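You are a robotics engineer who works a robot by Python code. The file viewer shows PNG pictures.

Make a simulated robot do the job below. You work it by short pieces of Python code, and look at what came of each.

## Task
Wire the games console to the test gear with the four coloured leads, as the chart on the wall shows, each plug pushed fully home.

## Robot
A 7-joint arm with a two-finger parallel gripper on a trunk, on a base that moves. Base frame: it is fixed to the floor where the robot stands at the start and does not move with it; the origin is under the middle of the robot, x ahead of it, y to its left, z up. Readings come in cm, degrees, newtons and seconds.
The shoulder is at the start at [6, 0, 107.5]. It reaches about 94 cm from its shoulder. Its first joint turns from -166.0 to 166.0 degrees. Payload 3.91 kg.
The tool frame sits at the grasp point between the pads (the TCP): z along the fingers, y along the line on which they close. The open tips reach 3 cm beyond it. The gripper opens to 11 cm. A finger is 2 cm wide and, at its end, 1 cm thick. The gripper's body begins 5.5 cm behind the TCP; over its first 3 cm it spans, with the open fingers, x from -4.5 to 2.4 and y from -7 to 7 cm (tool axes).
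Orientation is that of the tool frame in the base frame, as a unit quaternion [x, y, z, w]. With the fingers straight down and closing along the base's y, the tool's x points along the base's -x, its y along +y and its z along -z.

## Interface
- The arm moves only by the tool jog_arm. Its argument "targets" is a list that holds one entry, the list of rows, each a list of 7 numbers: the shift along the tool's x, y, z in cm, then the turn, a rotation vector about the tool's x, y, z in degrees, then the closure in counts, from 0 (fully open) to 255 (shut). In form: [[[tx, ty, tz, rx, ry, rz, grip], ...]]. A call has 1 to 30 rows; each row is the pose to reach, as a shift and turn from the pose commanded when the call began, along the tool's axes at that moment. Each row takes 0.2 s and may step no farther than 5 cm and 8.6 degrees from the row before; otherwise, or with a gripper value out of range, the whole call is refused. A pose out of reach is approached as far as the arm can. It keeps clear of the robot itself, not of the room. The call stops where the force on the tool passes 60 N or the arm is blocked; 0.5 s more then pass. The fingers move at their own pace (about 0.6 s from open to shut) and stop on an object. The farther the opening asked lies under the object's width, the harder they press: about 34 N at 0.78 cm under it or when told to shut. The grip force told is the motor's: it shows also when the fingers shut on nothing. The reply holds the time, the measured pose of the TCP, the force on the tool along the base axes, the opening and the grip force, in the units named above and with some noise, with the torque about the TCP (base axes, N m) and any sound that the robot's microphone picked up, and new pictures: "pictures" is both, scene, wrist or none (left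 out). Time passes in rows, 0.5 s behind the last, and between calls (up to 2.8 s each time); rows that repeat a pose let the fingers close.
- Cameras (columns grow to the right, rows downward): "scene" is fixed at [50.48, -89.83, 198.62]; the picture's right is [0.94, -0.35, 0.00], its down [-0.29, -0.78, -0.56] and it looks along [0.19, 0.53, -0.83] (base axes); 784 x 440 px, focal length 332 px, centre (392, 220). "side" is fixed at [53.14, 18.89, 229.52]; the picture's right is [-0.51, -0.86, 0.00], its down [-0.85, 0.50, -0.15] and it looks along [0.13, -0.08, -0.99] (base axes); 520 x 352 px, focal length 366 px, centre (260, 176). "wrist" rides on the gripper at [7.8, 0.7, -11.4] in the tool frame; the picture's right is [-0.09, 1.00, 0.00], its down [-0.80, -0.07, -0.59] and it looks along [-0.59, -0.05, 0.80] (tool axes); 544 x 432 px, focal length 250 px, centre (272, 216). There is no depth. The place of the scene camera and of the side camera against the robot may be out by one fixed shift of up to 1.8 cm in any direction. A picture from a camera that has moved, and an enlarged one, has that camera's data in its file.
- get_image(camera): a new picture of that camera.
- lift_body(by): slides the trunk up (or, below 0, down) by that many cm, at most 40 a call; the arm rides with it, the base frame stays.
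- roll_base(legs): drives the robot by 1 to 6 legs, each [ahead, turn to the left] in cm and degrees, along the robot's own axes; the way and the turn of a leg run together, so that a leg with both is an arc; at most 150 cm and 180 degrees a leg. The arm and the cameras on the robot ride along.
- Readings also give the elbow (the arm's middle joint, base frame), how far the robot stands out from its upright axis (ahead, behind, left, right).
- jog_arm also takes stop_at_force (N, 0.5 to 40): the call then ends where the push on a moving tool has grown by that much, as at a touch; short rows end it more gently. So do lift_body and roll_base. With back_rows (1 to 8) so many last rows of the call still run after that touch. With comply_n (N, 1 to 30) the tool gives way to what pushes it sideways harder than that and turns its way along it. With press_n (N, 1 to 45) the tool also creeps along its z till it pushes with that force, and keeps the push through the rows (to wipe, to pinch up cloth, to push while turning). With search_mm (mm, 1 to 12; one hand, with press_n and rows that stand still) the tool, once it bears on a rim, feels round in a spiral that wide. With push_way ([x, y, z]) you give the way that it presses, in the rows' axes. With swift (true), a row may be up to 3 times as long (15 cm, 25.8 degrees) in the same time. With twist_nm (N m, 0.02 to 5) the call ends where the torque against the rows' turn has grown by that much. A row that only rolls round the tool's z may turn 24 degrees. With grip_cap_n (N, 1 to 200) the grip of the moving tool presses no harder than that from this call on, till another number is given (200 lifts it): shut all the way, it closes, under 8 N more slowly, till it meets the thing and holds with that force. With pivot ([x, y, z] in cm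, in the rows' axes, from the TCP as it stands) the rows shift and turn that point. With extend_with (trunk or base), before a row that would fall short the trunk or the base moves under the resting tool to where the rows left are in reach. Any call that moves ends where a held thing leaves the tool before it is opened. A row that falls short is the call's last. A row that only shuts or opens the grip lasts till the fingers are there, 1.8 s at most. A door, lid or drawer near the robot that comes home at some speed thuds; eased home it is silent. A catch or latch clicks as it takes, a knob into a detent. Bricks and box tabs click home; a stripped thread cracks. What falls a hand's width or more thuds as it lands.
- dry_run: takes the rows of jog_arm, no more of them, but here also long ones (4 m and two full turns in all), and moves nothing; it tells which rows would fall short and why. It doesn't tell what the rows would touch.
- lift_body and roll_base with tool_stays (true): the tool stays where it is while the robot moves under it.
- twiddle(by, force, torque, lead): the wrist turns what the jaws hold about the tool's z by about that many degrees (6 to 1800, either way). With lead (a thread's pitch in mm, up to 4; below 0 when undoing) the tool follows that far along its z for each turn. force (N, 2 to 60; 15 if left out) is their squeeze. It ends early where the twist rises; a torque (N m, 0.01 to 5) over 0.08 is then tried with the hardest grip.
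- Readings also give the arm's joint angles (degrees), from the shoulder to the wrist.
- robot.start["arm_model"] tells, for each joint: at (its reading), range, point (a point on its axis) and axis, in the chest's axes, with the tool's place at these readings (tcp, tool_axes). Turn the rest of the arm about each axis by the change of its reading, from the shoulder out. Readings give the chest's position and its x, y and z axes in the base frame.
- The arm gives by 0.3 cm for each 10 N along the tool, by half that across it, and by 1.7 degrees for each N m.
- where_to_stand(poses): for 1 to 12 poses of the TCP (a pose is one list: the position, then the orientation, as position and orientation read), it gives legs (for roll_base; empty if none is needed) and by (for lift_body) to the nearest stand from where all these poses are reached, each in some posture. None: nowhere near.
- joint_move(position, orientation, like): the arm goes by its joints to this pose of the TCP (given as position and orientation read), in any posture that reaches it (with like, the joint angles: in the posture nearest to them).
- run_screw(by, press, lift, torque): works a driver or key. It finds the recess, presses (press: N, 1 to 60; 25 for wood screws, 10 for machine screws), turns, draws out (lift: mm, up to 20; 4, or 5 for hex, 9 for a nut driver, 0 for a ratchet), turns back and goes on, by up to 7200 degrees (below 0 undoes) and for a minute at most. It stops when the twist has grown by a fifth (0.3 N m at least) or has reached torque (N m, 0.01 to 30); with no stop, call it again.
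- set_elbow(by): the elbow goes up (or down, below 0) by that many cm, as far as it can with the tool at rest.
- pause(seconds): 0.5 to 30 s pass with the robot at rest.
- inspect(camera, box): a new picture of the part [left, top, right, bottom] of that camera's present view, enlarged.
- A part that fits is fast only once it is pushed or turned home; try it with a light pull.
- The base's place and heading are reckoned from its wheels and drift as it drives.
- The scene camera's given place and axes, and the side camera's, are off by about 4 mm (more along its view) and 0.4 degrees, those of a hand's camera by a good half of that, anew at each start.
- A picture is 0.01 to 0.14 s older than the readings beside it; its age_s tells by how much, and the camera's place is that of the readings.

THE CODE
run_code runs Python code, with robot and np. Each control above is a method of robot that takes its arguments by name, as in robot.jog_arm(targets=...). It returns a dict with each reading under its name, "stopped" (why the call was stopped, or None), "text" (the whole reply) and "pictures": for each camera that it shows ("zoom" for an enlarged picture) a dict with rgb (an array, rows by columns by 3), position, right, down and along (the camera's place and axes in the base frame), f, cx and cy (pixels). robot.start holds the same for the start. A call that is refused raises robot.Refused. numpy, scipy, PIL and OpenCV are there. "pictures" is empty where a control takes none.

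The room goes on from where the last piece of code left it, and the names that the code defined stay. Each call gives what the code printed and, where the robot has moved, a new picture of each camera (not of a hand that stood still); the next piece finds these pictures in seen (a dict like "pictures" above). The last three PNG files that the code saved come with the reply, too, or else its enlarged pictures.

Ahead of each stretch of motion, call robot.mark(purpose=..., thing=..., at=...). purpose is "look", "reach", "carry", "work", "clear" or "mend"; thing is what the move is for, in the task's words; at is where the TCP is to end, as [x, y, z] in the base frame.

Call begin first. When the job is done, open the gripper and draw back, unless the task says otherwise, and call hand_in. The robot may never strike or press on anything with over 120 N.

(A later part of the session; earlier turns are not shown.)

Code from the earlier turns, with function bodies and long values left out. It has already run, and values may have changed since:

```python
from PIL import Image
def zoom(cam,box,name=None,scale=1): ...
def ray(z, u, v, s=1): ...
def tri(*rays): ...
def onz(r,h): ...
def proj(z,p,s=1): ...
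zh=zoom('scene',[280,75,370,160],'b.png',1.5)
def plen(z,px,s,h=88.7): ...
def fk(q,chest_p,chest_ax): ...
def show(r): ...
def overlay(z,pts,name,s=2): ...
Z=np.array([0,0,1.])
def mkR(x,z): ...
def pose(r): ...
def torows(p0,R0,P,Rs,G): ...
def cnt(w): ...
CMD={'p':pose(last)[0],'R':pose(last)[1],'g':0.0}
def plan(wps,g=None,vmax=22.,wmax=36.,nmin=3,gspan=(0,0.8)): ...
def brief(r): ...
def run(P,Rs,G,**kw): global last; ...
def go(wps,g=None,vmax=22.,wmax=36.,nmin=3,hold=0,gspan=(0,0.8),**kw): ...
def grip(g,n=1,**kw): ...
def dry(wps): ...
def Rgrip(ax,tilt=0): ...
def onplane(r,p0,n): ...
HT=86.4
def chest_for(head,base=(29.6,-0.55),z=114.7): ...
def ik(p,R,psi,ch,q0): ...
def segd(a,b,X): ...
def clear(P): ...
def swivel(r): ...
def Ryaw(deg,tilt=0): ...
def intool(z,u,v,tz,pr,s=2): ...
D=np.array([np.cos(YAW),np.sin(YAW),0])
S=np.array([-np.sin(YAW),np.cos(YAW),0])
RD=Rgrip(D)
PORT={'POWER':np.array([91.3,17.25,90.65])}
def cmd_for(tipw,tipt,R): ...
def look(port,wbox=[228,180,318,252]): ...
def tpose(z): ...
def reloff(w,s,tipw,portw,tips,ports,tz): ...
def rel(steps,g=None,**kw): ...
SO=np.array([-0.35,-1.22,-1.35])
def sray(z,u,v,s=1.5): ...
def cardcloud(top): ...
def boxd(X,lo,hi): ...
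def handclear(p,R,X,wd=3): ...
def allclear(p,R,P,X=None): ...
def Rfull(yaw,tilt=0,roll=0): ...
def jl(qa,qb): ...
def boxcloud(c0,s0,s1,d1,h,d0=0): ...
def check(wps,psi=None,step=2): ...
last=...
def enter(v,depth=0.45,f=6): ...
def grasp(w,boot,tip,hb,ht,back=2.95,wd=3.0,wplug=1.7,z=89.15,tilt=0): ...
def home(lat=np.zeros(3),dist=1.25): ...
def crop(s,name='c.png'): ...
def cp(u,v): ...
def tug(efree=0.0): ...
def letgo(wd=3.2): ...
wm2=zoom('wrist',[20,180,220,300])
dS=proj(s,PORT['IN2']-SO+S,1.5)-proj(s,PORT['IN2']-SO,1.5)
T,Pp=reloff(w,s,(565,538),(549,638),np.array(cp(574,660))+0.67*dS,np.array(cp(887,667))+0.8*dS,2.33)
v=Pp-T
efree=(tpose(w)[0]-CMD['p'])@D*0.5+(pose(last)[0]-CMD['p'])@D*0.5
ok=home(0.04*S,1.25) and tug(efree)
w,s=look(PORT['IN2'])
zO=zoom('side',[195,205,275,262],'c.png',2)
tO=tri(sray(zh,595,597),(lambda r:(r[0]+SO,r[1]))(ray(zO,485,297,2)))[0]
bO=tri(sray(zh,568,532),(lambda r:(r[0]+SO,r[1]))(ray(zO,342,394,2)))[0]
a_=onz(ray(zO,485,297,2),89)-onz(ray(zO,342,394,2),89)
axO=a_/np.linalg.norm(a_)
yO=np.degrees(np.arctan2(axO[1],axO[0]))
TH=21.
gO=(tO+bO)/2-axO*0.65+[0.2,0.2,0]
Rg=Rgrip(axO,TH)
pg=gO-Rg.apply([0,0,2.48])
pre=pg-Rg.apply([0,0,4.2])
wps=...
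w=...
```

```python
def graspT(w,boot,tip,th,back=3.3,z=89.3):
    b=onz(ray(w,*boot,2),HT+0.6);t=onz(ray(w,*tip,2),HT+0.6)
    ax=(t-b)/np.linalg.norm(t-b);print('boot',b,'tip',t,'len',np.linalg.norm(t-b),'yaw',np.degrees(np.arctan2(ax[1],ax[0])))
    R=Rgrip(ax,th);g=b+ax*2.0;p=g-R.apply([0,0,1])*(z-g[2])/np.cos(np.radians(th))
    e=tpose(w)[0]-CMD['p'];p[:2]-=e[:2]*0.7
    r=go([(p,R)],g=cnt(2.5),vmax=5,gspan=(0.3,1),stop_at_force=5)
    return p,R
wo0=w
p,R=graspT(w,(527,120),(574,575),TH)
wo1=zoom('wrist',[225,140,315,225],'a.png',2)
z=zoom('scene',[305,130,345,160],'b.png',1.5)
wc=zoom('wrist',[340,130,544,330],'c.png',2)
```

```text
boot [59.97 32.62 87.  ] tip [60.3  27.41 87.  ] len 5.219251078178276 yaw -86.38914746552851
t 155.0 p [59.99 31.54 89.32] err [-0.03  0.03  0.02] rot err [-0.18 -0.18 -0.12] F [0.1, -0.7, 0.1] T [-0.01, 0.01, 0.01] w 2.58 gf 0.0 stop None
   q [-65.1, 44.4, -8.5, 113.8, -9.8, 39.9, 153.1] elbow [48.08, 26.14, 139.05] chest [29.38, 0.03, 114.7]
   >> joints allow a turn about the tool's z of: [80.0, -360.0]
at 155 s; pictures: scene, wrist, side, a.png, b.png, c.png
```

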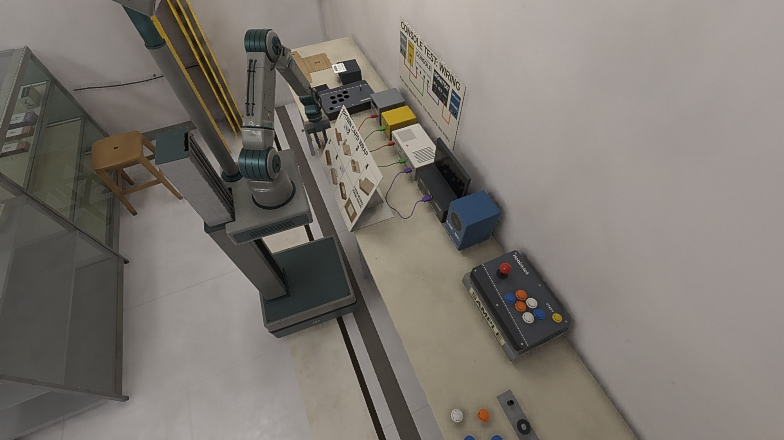

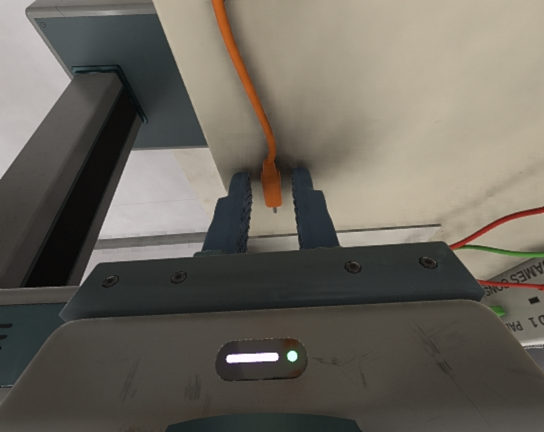

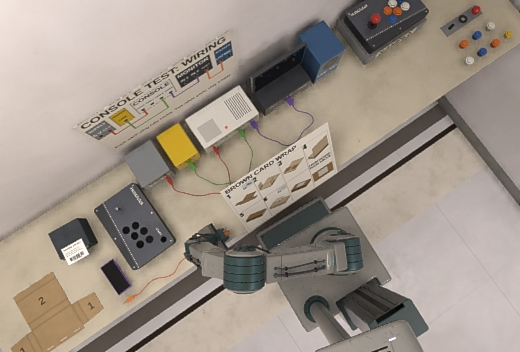

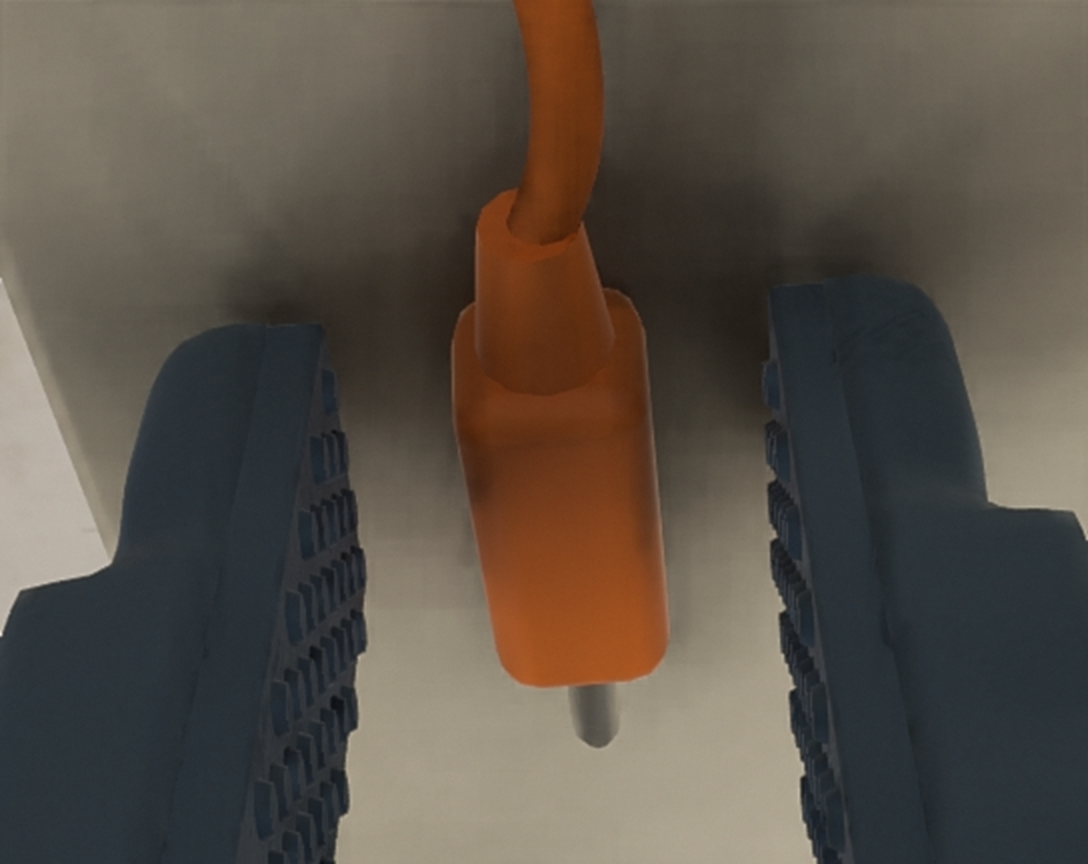

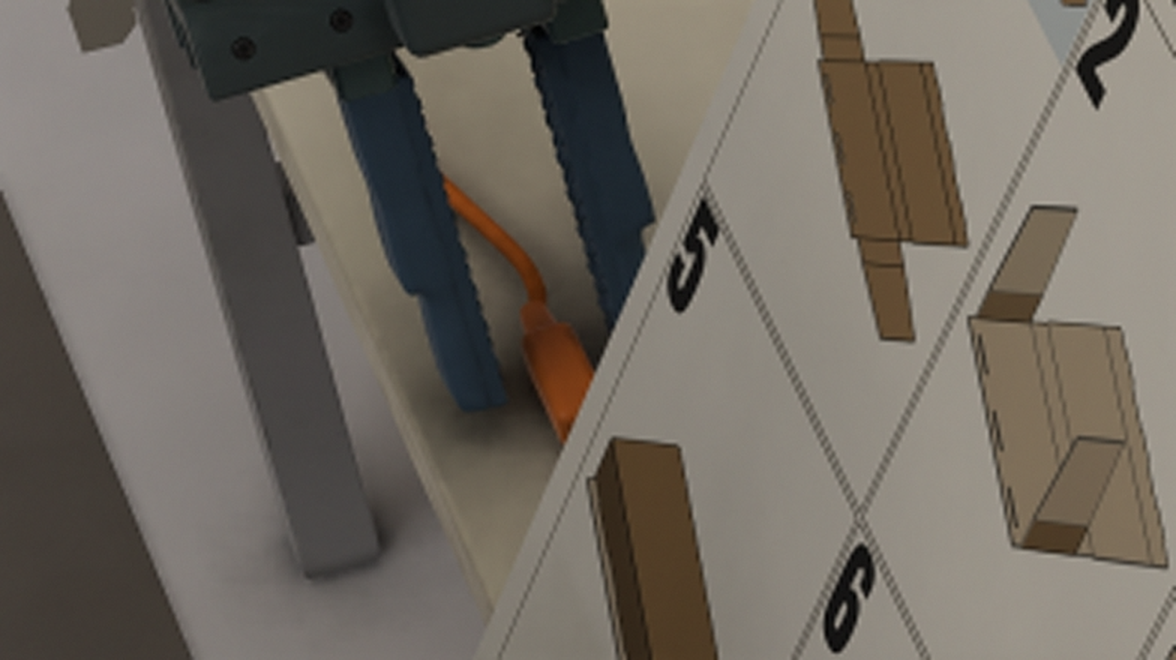

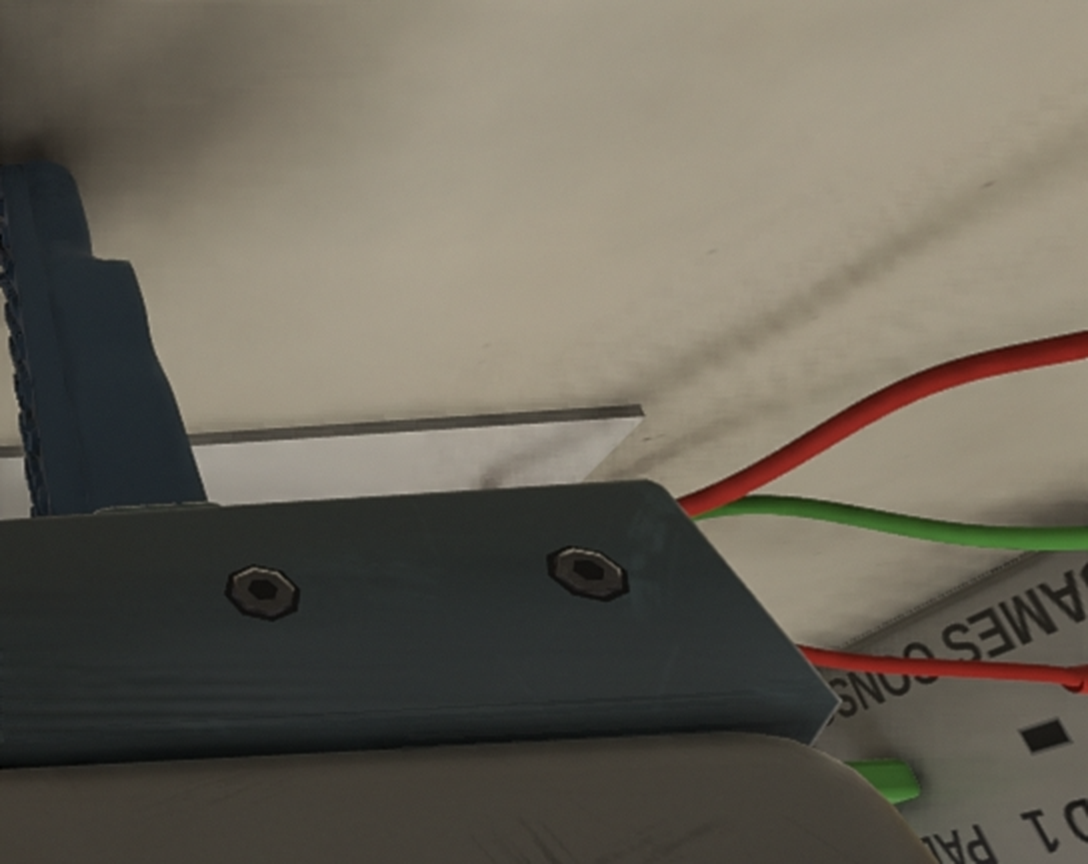

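```python
print(tri(ray(wo0,527,120,2),ray(wo1,530,224,2)),tri(ray(wo0,574,575,2),ray(wo1,598,733,2)))
p=p-0.06*Z
r=run([p]*3,[R]*3,[cnt(1.9),cnt(1.2),255])
wo2=zoom('wrist',[225,140,315,225],'a.png',2)
pr=tpose(wo2)
print([pr[1].inv().apply(onz(ray(wo2,u,v,2),HT+0.57)-pr[0]) for u,v in ((530,224),(598,733))])
RT=Rgrip(D,TH)
up=[([60.2,33,97],Ryaw(-86,23)),([61,36,118],Ryaw(-60,28)),([65,37,136],Ryaw(-10,36)),([71,35,141],Ryaw(3,40))]
across=[([82,25,141],Ryaw(3,42)),([86,0,141],Ryaw(3,42)),([85,-28,140],Ryaw(0,42)),([80,-50,136],Ryaw(-5,42))]
dry(up+across+[([80,-47,127],Ryaw(0,38)),([84,-34,115],Ryaw(3,30)),([87,-26,103],RT),([88.6,-24.7,93],RT)])
check(up+across,psi=5,step=3)
```

```text
(array([59.93, 32.39, 86.7 ]), [np.float64(0.04222986620635255), np.float64(0.042229866206340574)]) (array([60.27, 27.12, 86.74]), [np.float64(0.039657985888214245), np.float64(0.03965798588819617)])
t 156.3 p [60.25 31.49 89.38] err [ 0.23 -0.02  0.14] rot err [-0.04  0.17 -0.02] F [-1.1, -0.2, -0.1] T [0.0, -0.03, 0.0] w 1.06 gf 34.3 stop None
   q [-64.6, 44.3, -8.3, 113.9, -9.6, 39.7, 152.6] elbow [48.37, 26.02, 139.04] chest [29.37, 0.01, 114.7]
   >> mean force: [0.18, -0.2, 0.39]
   >> joints allow a turn about the tool's z of: [80.0, -360.0]
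[array([1.9 , 0.02, 1.72]), array([-2.92,  0.02,  3.58])]
every row is in reach
39 rows {}
  q range [-55.   3.   7.  55. -40.  44. -56.] [134.  43. 138. 114.  30.  84. 166.]
at 156 s; pictures: scene, wrist, side, a.png
```

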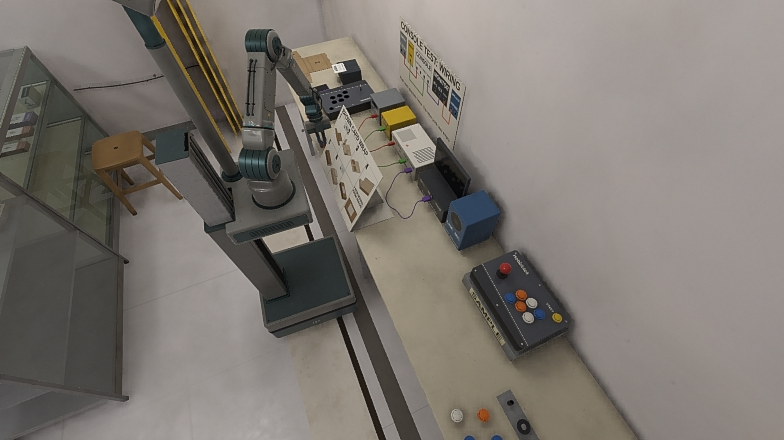

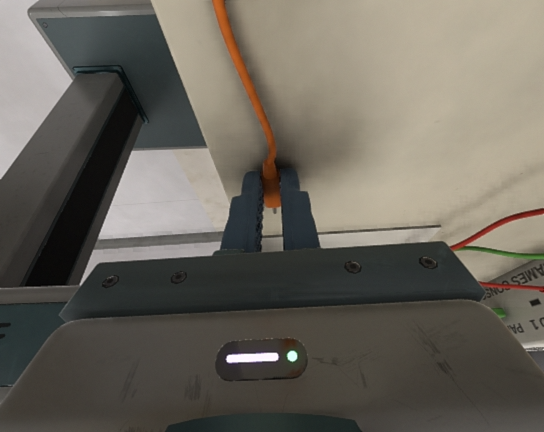

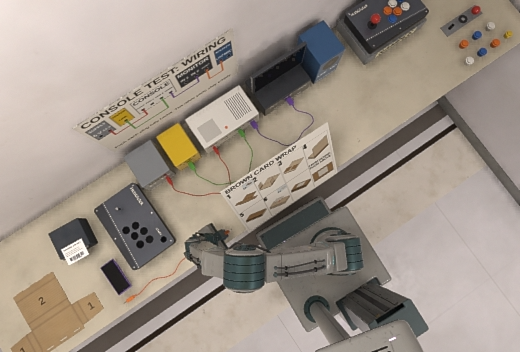

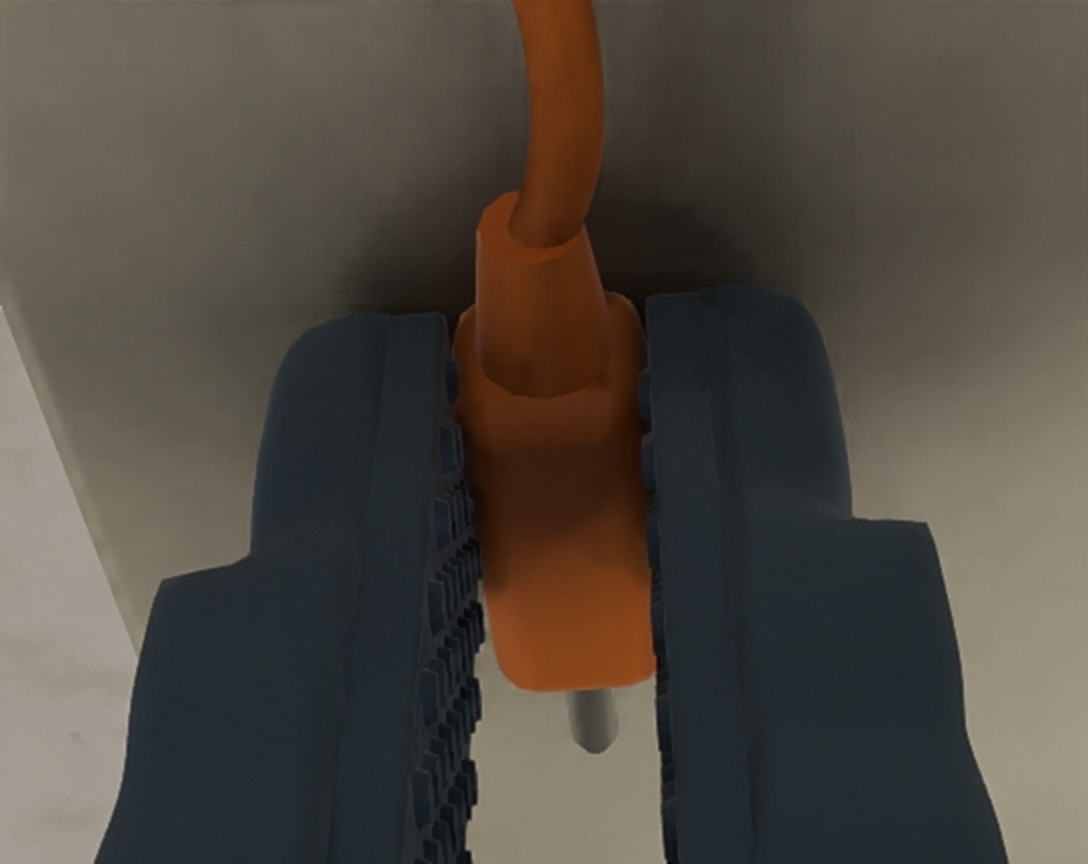

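```python
up=[([60.2,32.5,97],Ryaw(-86,TH)),([61,34,118],Ryaw(-82,TH)),([63,34,135],Ryaw(-70,23)),([69,32,141],Ryaw(-55,24))]
across=[([80,25,141],Ryaw(-48,24)),([85.5,10,141],Ryaw(-42,22)),([86.5,-10,141],Ryaw(-35,22)),([86,-32,140],Ryaw(-22,32)),([81,-50,136],Ryaw(-10,42))]
dry(up+across);check(up+across,psi=5,step=3)
robot.mark(purpose='carry',thing='orange lead, plug for monitor AUDIO',at=[89,-24.7,93.1])
r=go(up,vmax=14);print(swivel(r))
z=zoom('scene',[230,0,450,170],'a.png',1.5)
z2_=zoom('side',[110,150,270,290],'b.png',2)
wo3=zoom('wrist',[225,140,315,225],'c.png',2)
```

```text
every row is in reach
36 rows {}
  q range [-53.  11.   7.  56. -28.  43. -50.] [ 61.  43.  19. 114.  27. 108. 166.]
t 161.4 p [ 69.02  32.09 141.07] err [0.02 0.09 0.07] rot err [-0.04 -0.04  0.09] F [-0.2, -0.4, -0.4] T [-0.01, -0.01, 0.01] w 1.06 gf 33.9 stop None
   q [-58.8, 16.9, -7.9, 63.2, -21.6, 105.8, 101.1] elbow [43.56, 12.27, 150.0] chest [29.38, 0.02, 114.7]
   >> joints allow a turn about the tool's z of: [70.0, -280.0]
(np.float64(-2.9414826684316973), [33.5, 45.3, 29.8])
at 164 s; pictures: scene, wrist, side, a.png, b.png, c.png
```

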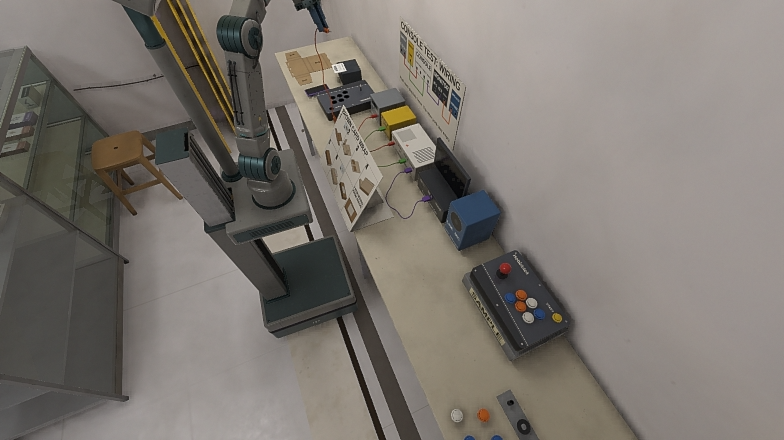

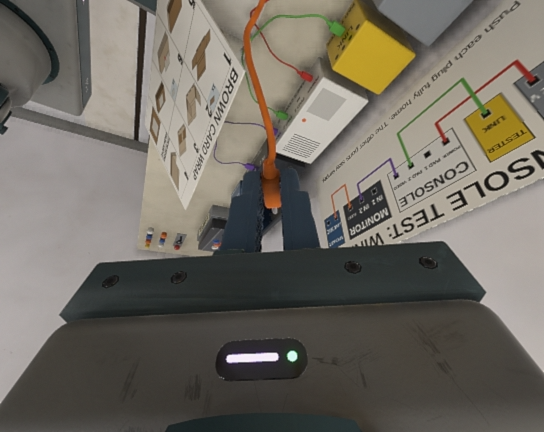

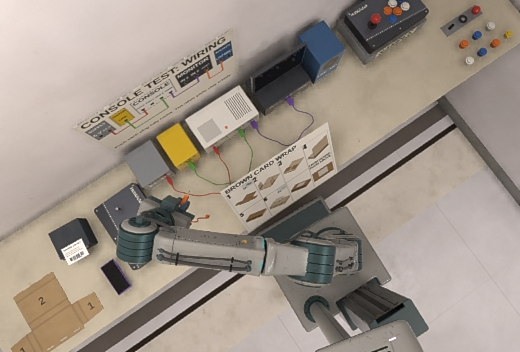

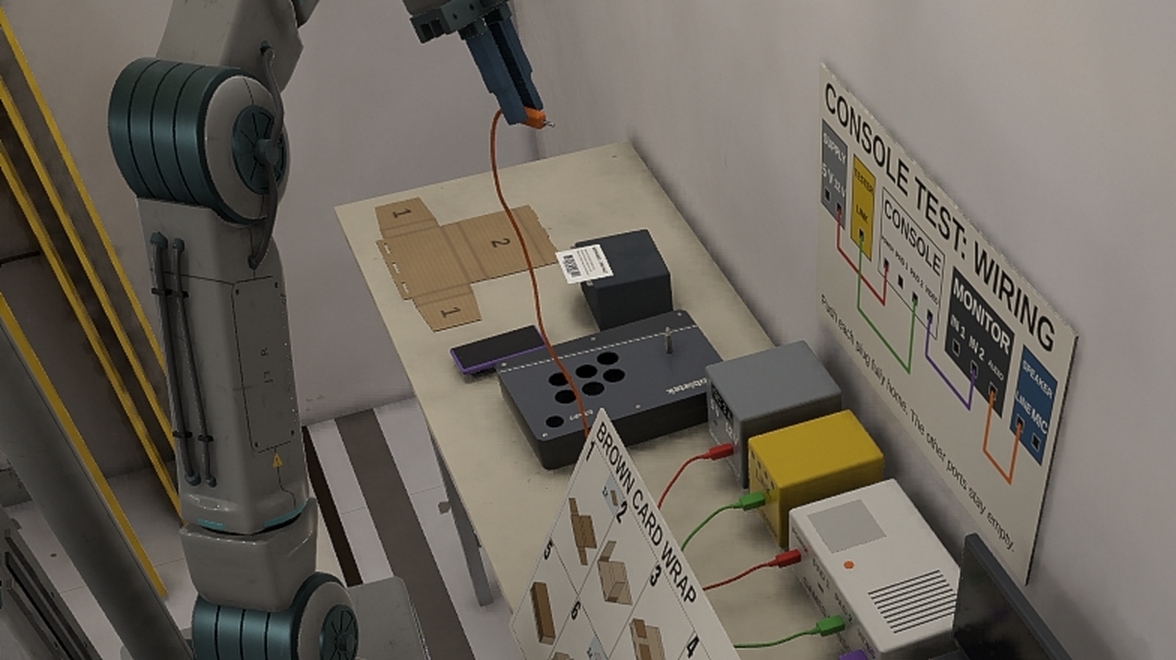

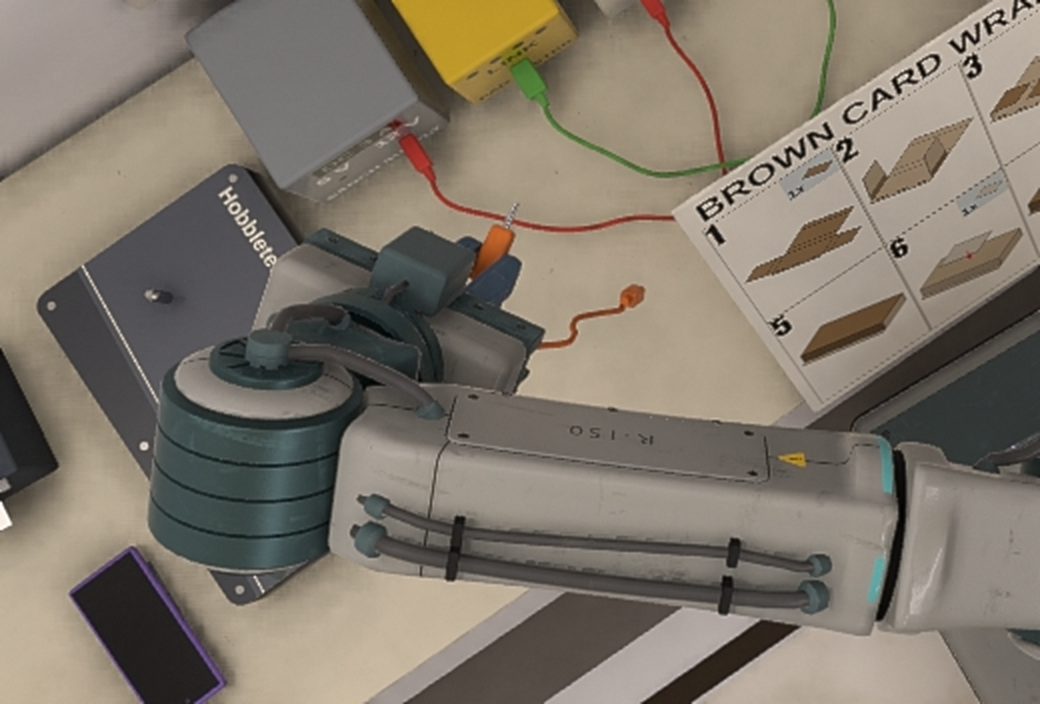

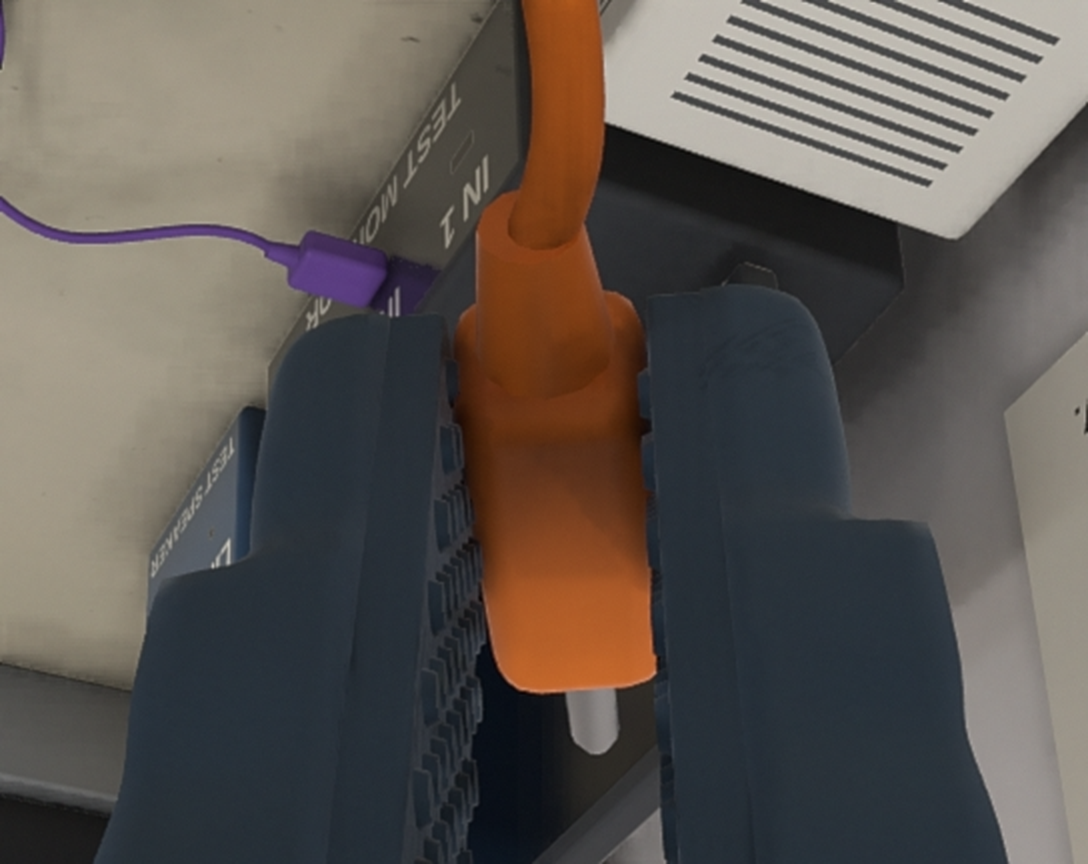

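```python
print(onz((lambda r:(r[0]+SO,r[1]))(ray(z2_,632,297,2)),98))
across=[([80,26,141],Ryaw(-48,24)),([85.5,10,141],Ryaw(-42,22)),([86.5,-10,141],Ryaw(-35,22)),([86,-32,140],Ryaw(-22,32)),([82,-49,136],Ryaw(-10,42))]
print(len(plan(across,vmax=16.5)[0]))
r=go(across,vmax=16.5);print(swivel(r))
z=zoom('scene',[340,130,500,310],'a.png',1.5)
z2_=zoom('side',[300,20,480,170],'b.png',2)
```

```text
[68.6  28.03 98.  ]
30
t 174.1 p [ 81.98 -49.12 136.06] err [-0.02 -0.12  0.06] rot err [-0.13 -0.14 -0.25] F [-0.4, 0.3, -1.1] T [0.01, 0.01, 0.02] w 1.06 gf 34.3 stop None
   q [46.6, 29.2, -14.1, 58.8, 40.2, 65.5, -55.2] elbow [49.53, -16.55, 145.96] chest [29.72, -0.57, 114.76]
   >> joints allow a turn about the tool's z of: [230.0, -120.0]
(np.float64(-8.287541384850533), [33.1, 39.3, 38.4])
at 176 s; pictures: scene, wrist, side, a.png, b.png
```

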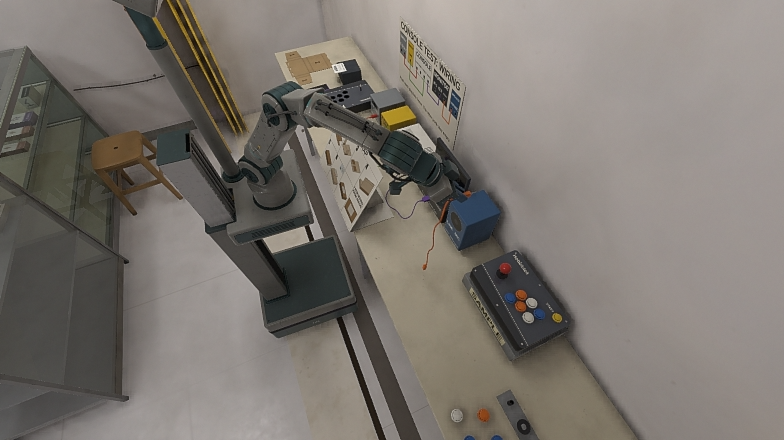

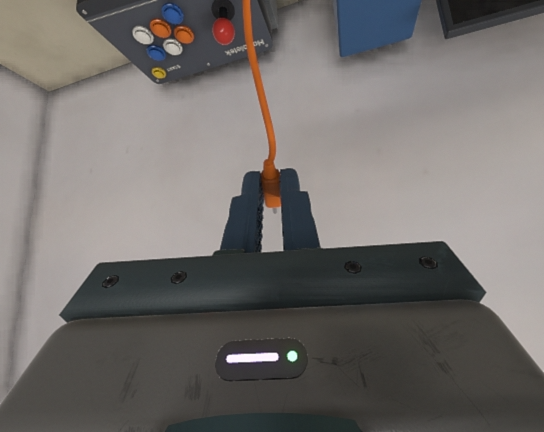

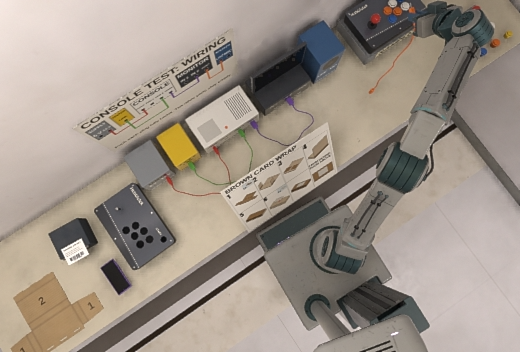

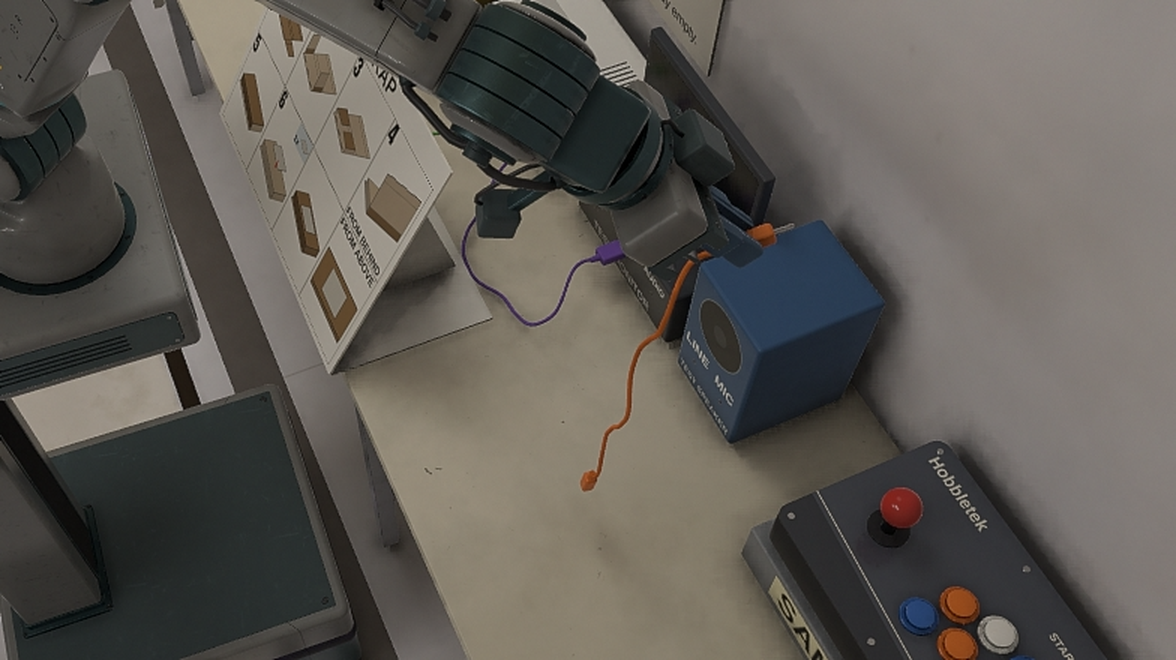

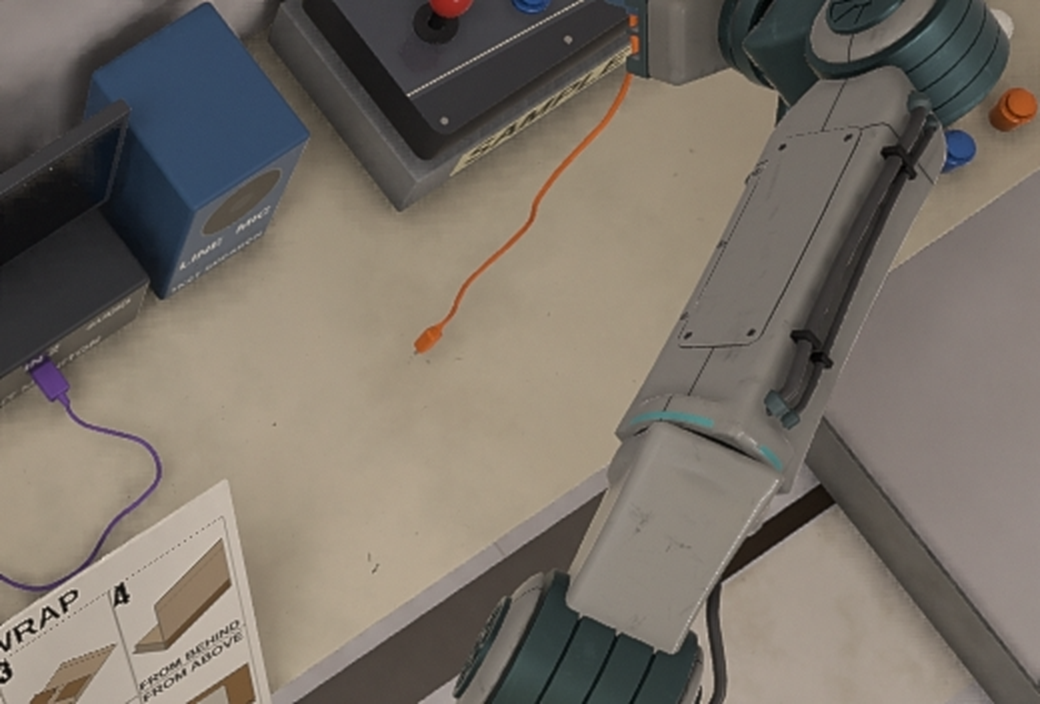

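```python
print(tri(sray(z,588,481),(lambda r:(r[0]+SO,r[1]))(ray(z2_,427,340,2))))
tipo=np.array([-3.05,0.0,3.72])
end=cmd_for(PORT['AUDIO']-0.9*D,tipo,RT);print(end[0])
wps=[([82,-48.5,131],Ryaw(-8,41)),([83.5,-40,122],Ryaw(0,35)),([86,-31,109],Ryaw(3,27)),([87.5,-26,98],RT),(end[0]-0.5*D+1.2*Z,RT),end]
dry(wps)
if min(check(wps,psi=-8),check(wps,psi=12))>2:
    r=go(wps,vmax=11);print(swivel(r))
    w,s=look(PORT['AUDIO'],[228,160,318,232])
    z=zoom('scene',[360,190,490,300],'c.png',1.5)
```

```text
(array([ 77.03, -45.3 ,  95.68]), [np.float64(0.14424929977301154), np.float64(0.14424929977300474)])
[ 88.8  -24.71  93.11]
every row is in reach
14 rows {'card cam': (5.2, 10), 'card wrist': (3.4, 12), 'card fore': (2.9, 13), 'gear fing': (2.9, 13), 'gear body': (4.4, 13)}
  q range [ 20.  25. -18.  61.  41.  23. -78.] [ 47.  44. -12. 104.  53.  65. -57.]
14 rows {'card cam': (5.2, 10), 'card wrist': (3.4, 12), 'card fore': (3.1, 13), 'gear fing': (2.9, 13), 'gear body': (4.4, 13)}
  q range [ 41.  26.  17.  61.  -2.  16. -55.] [ 68.  45.  26. 104.  20.  60. -33.]
t 183.0 p [ 88.85 -24.6   93.08] err [ 0.05  0.11 -0.03] rot err [0.2  0.14 0.06] F [0.1, -1.4, 0.5] T [0.01, -0.01, 0.0] w 1.06 gf 33.9 stop None
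   q [25.1, 44.2, -4.3, 101.9, 42.0, 20.4, -69.0] elbow [61.94, -12.49, 139.02] chest [29.75, -0.58, 114.77]
   >> joints allow a turn about the tool's z of: [260.0, -190.0]
(np.float64(-2.9239710306140103), [26.5, 7.1, 9.9])
at 183 s; pictures: scene, wrist, side, a.png, b.png, c.png
```

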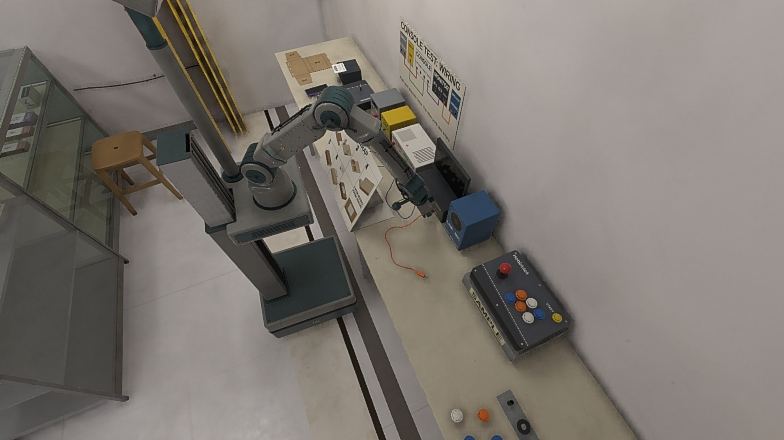

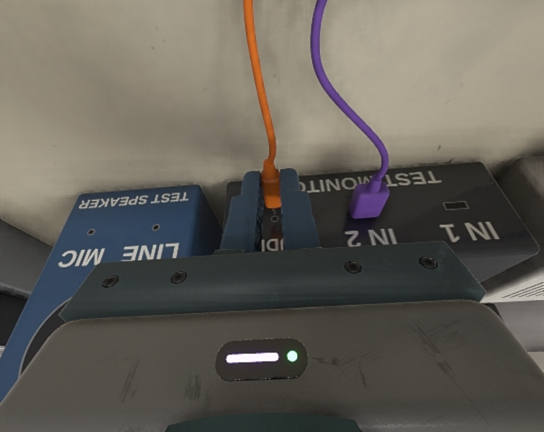

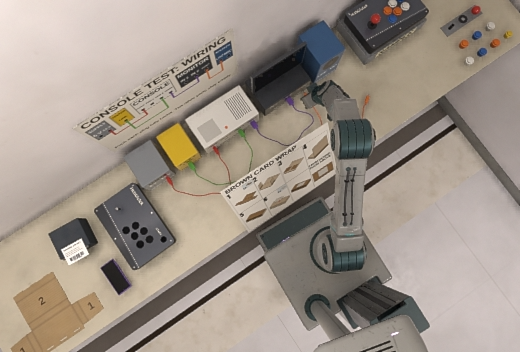

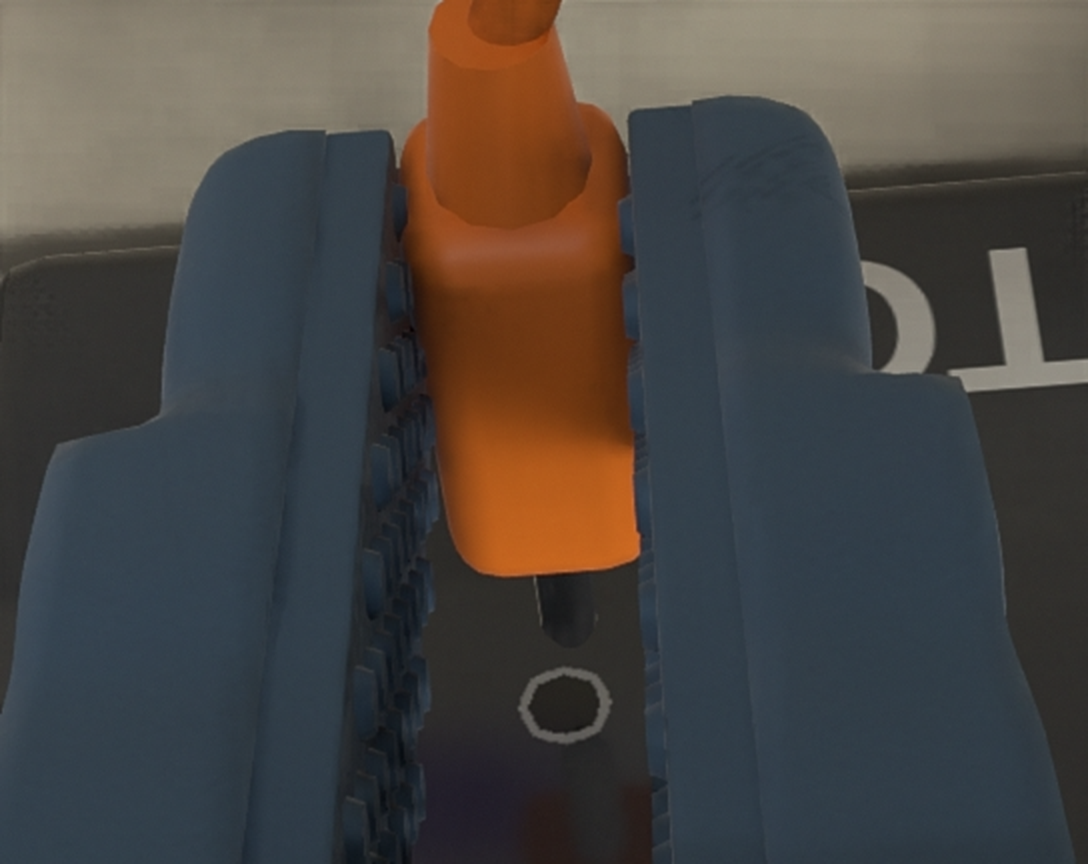

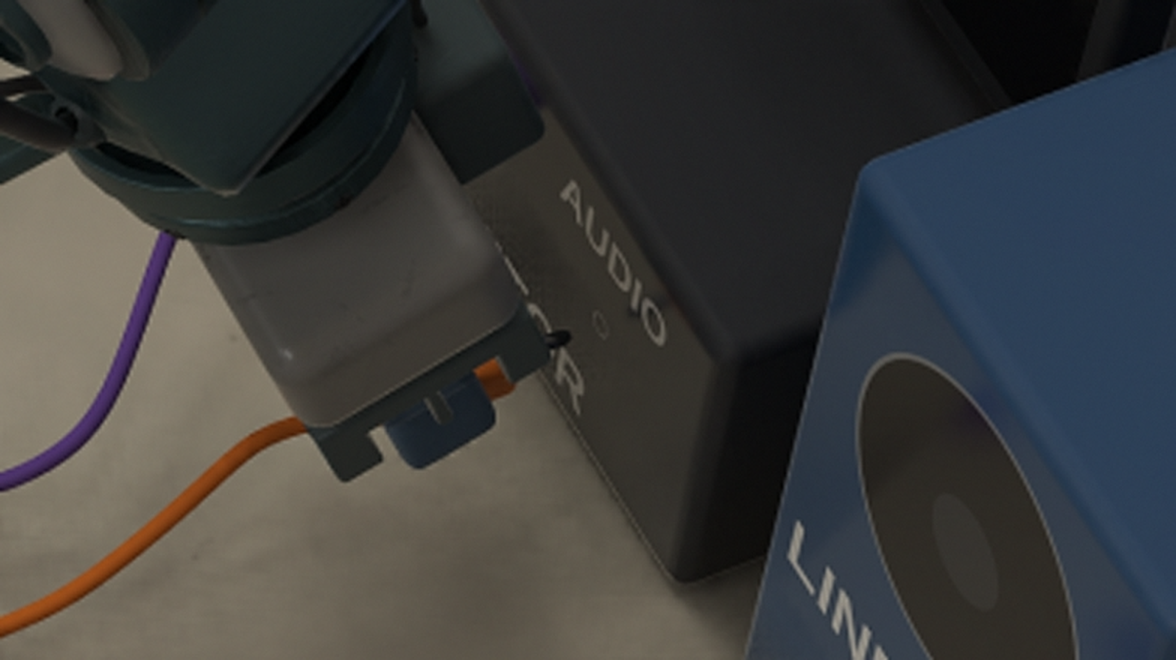

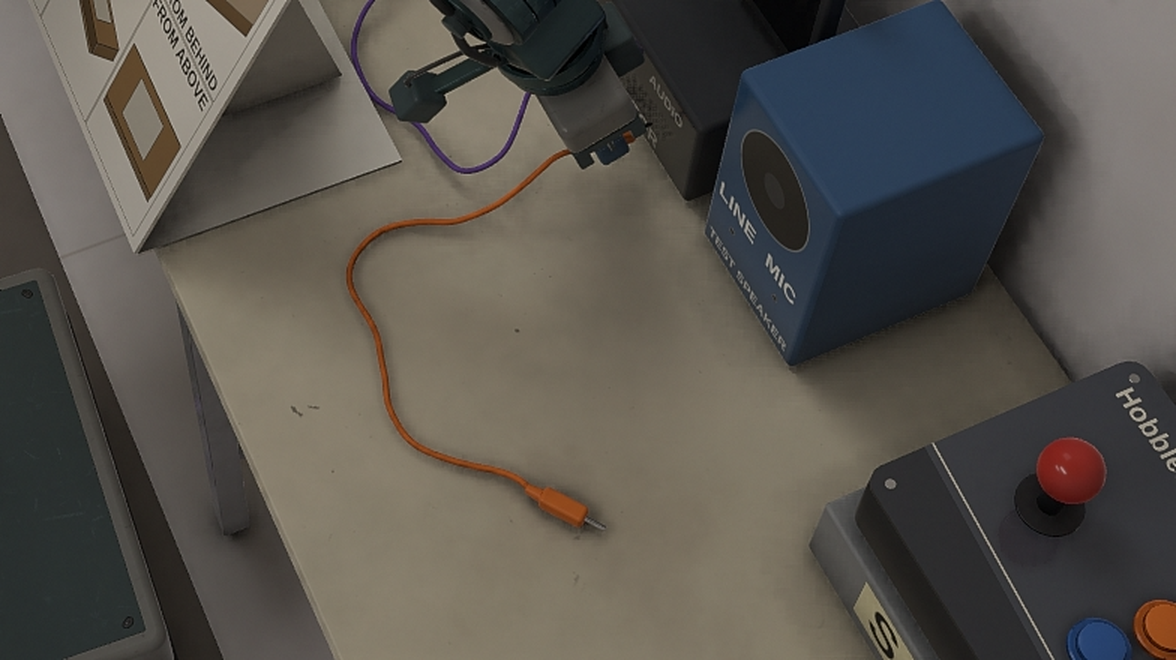

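```python
Image.fromarray(s['rgb'][185:255,350:440]).resize((1080,840),Image.BICUBIC).point(lambda v:min(255,int(v*3))).save('c.png')
wm3=zoom('wrist',[60,160,220,290])
T,Pp=reloff(w,s,(569,630),(565,705),(569,336),(600.5,325),3.72)
v=Pp-T; efree=(tpose(w)[0]-CMD['p'])@D*0.5+(pose(last)[0]-CMD['p'])@D*0.5
if abs(v@Z)<0.25:
    robot.mark(purpose='work',thing='orange lead, plug into monitor AUDIO',at=list(CMD['p']+v+D*1.35))
    r=enter(v+0.02*S,depth=0.5)
    w,s=look(PORT['AUDIO'],[228,160,318,232])
```

```text
tip [ 92.96 -24.41  90.69] tool [-3.05 -0.    3.72] port [ 93.64 -24.45  90.81] res [0. 0.] offset D,S,Z [ 0.67 -0.08  0.12] scene shift [-0.61 -1.23 -1.  ]
t 185.3 p [ 89.81 -24.57  93.29] err [-0.16  0.14  0.06] rot err [ 0.22  0.14 -0.06] F [-4.1, -1.2, -0.3] T [0.01, 0.11, 0.01] w 1.06 gf 34.1 stop None
   q [23.4, 45.1, -5.8, 99.5, 41.0, 22.1, -66.7] elbow [62.29, -12.22, 138.81] chest [29.7, -0.58, 114.77]
   >> joints allow a turn about the tool's z of: [260.0, -190.0]
at 185 s; pictures: scene, wrist, side, c.png, a.png, b.png
```

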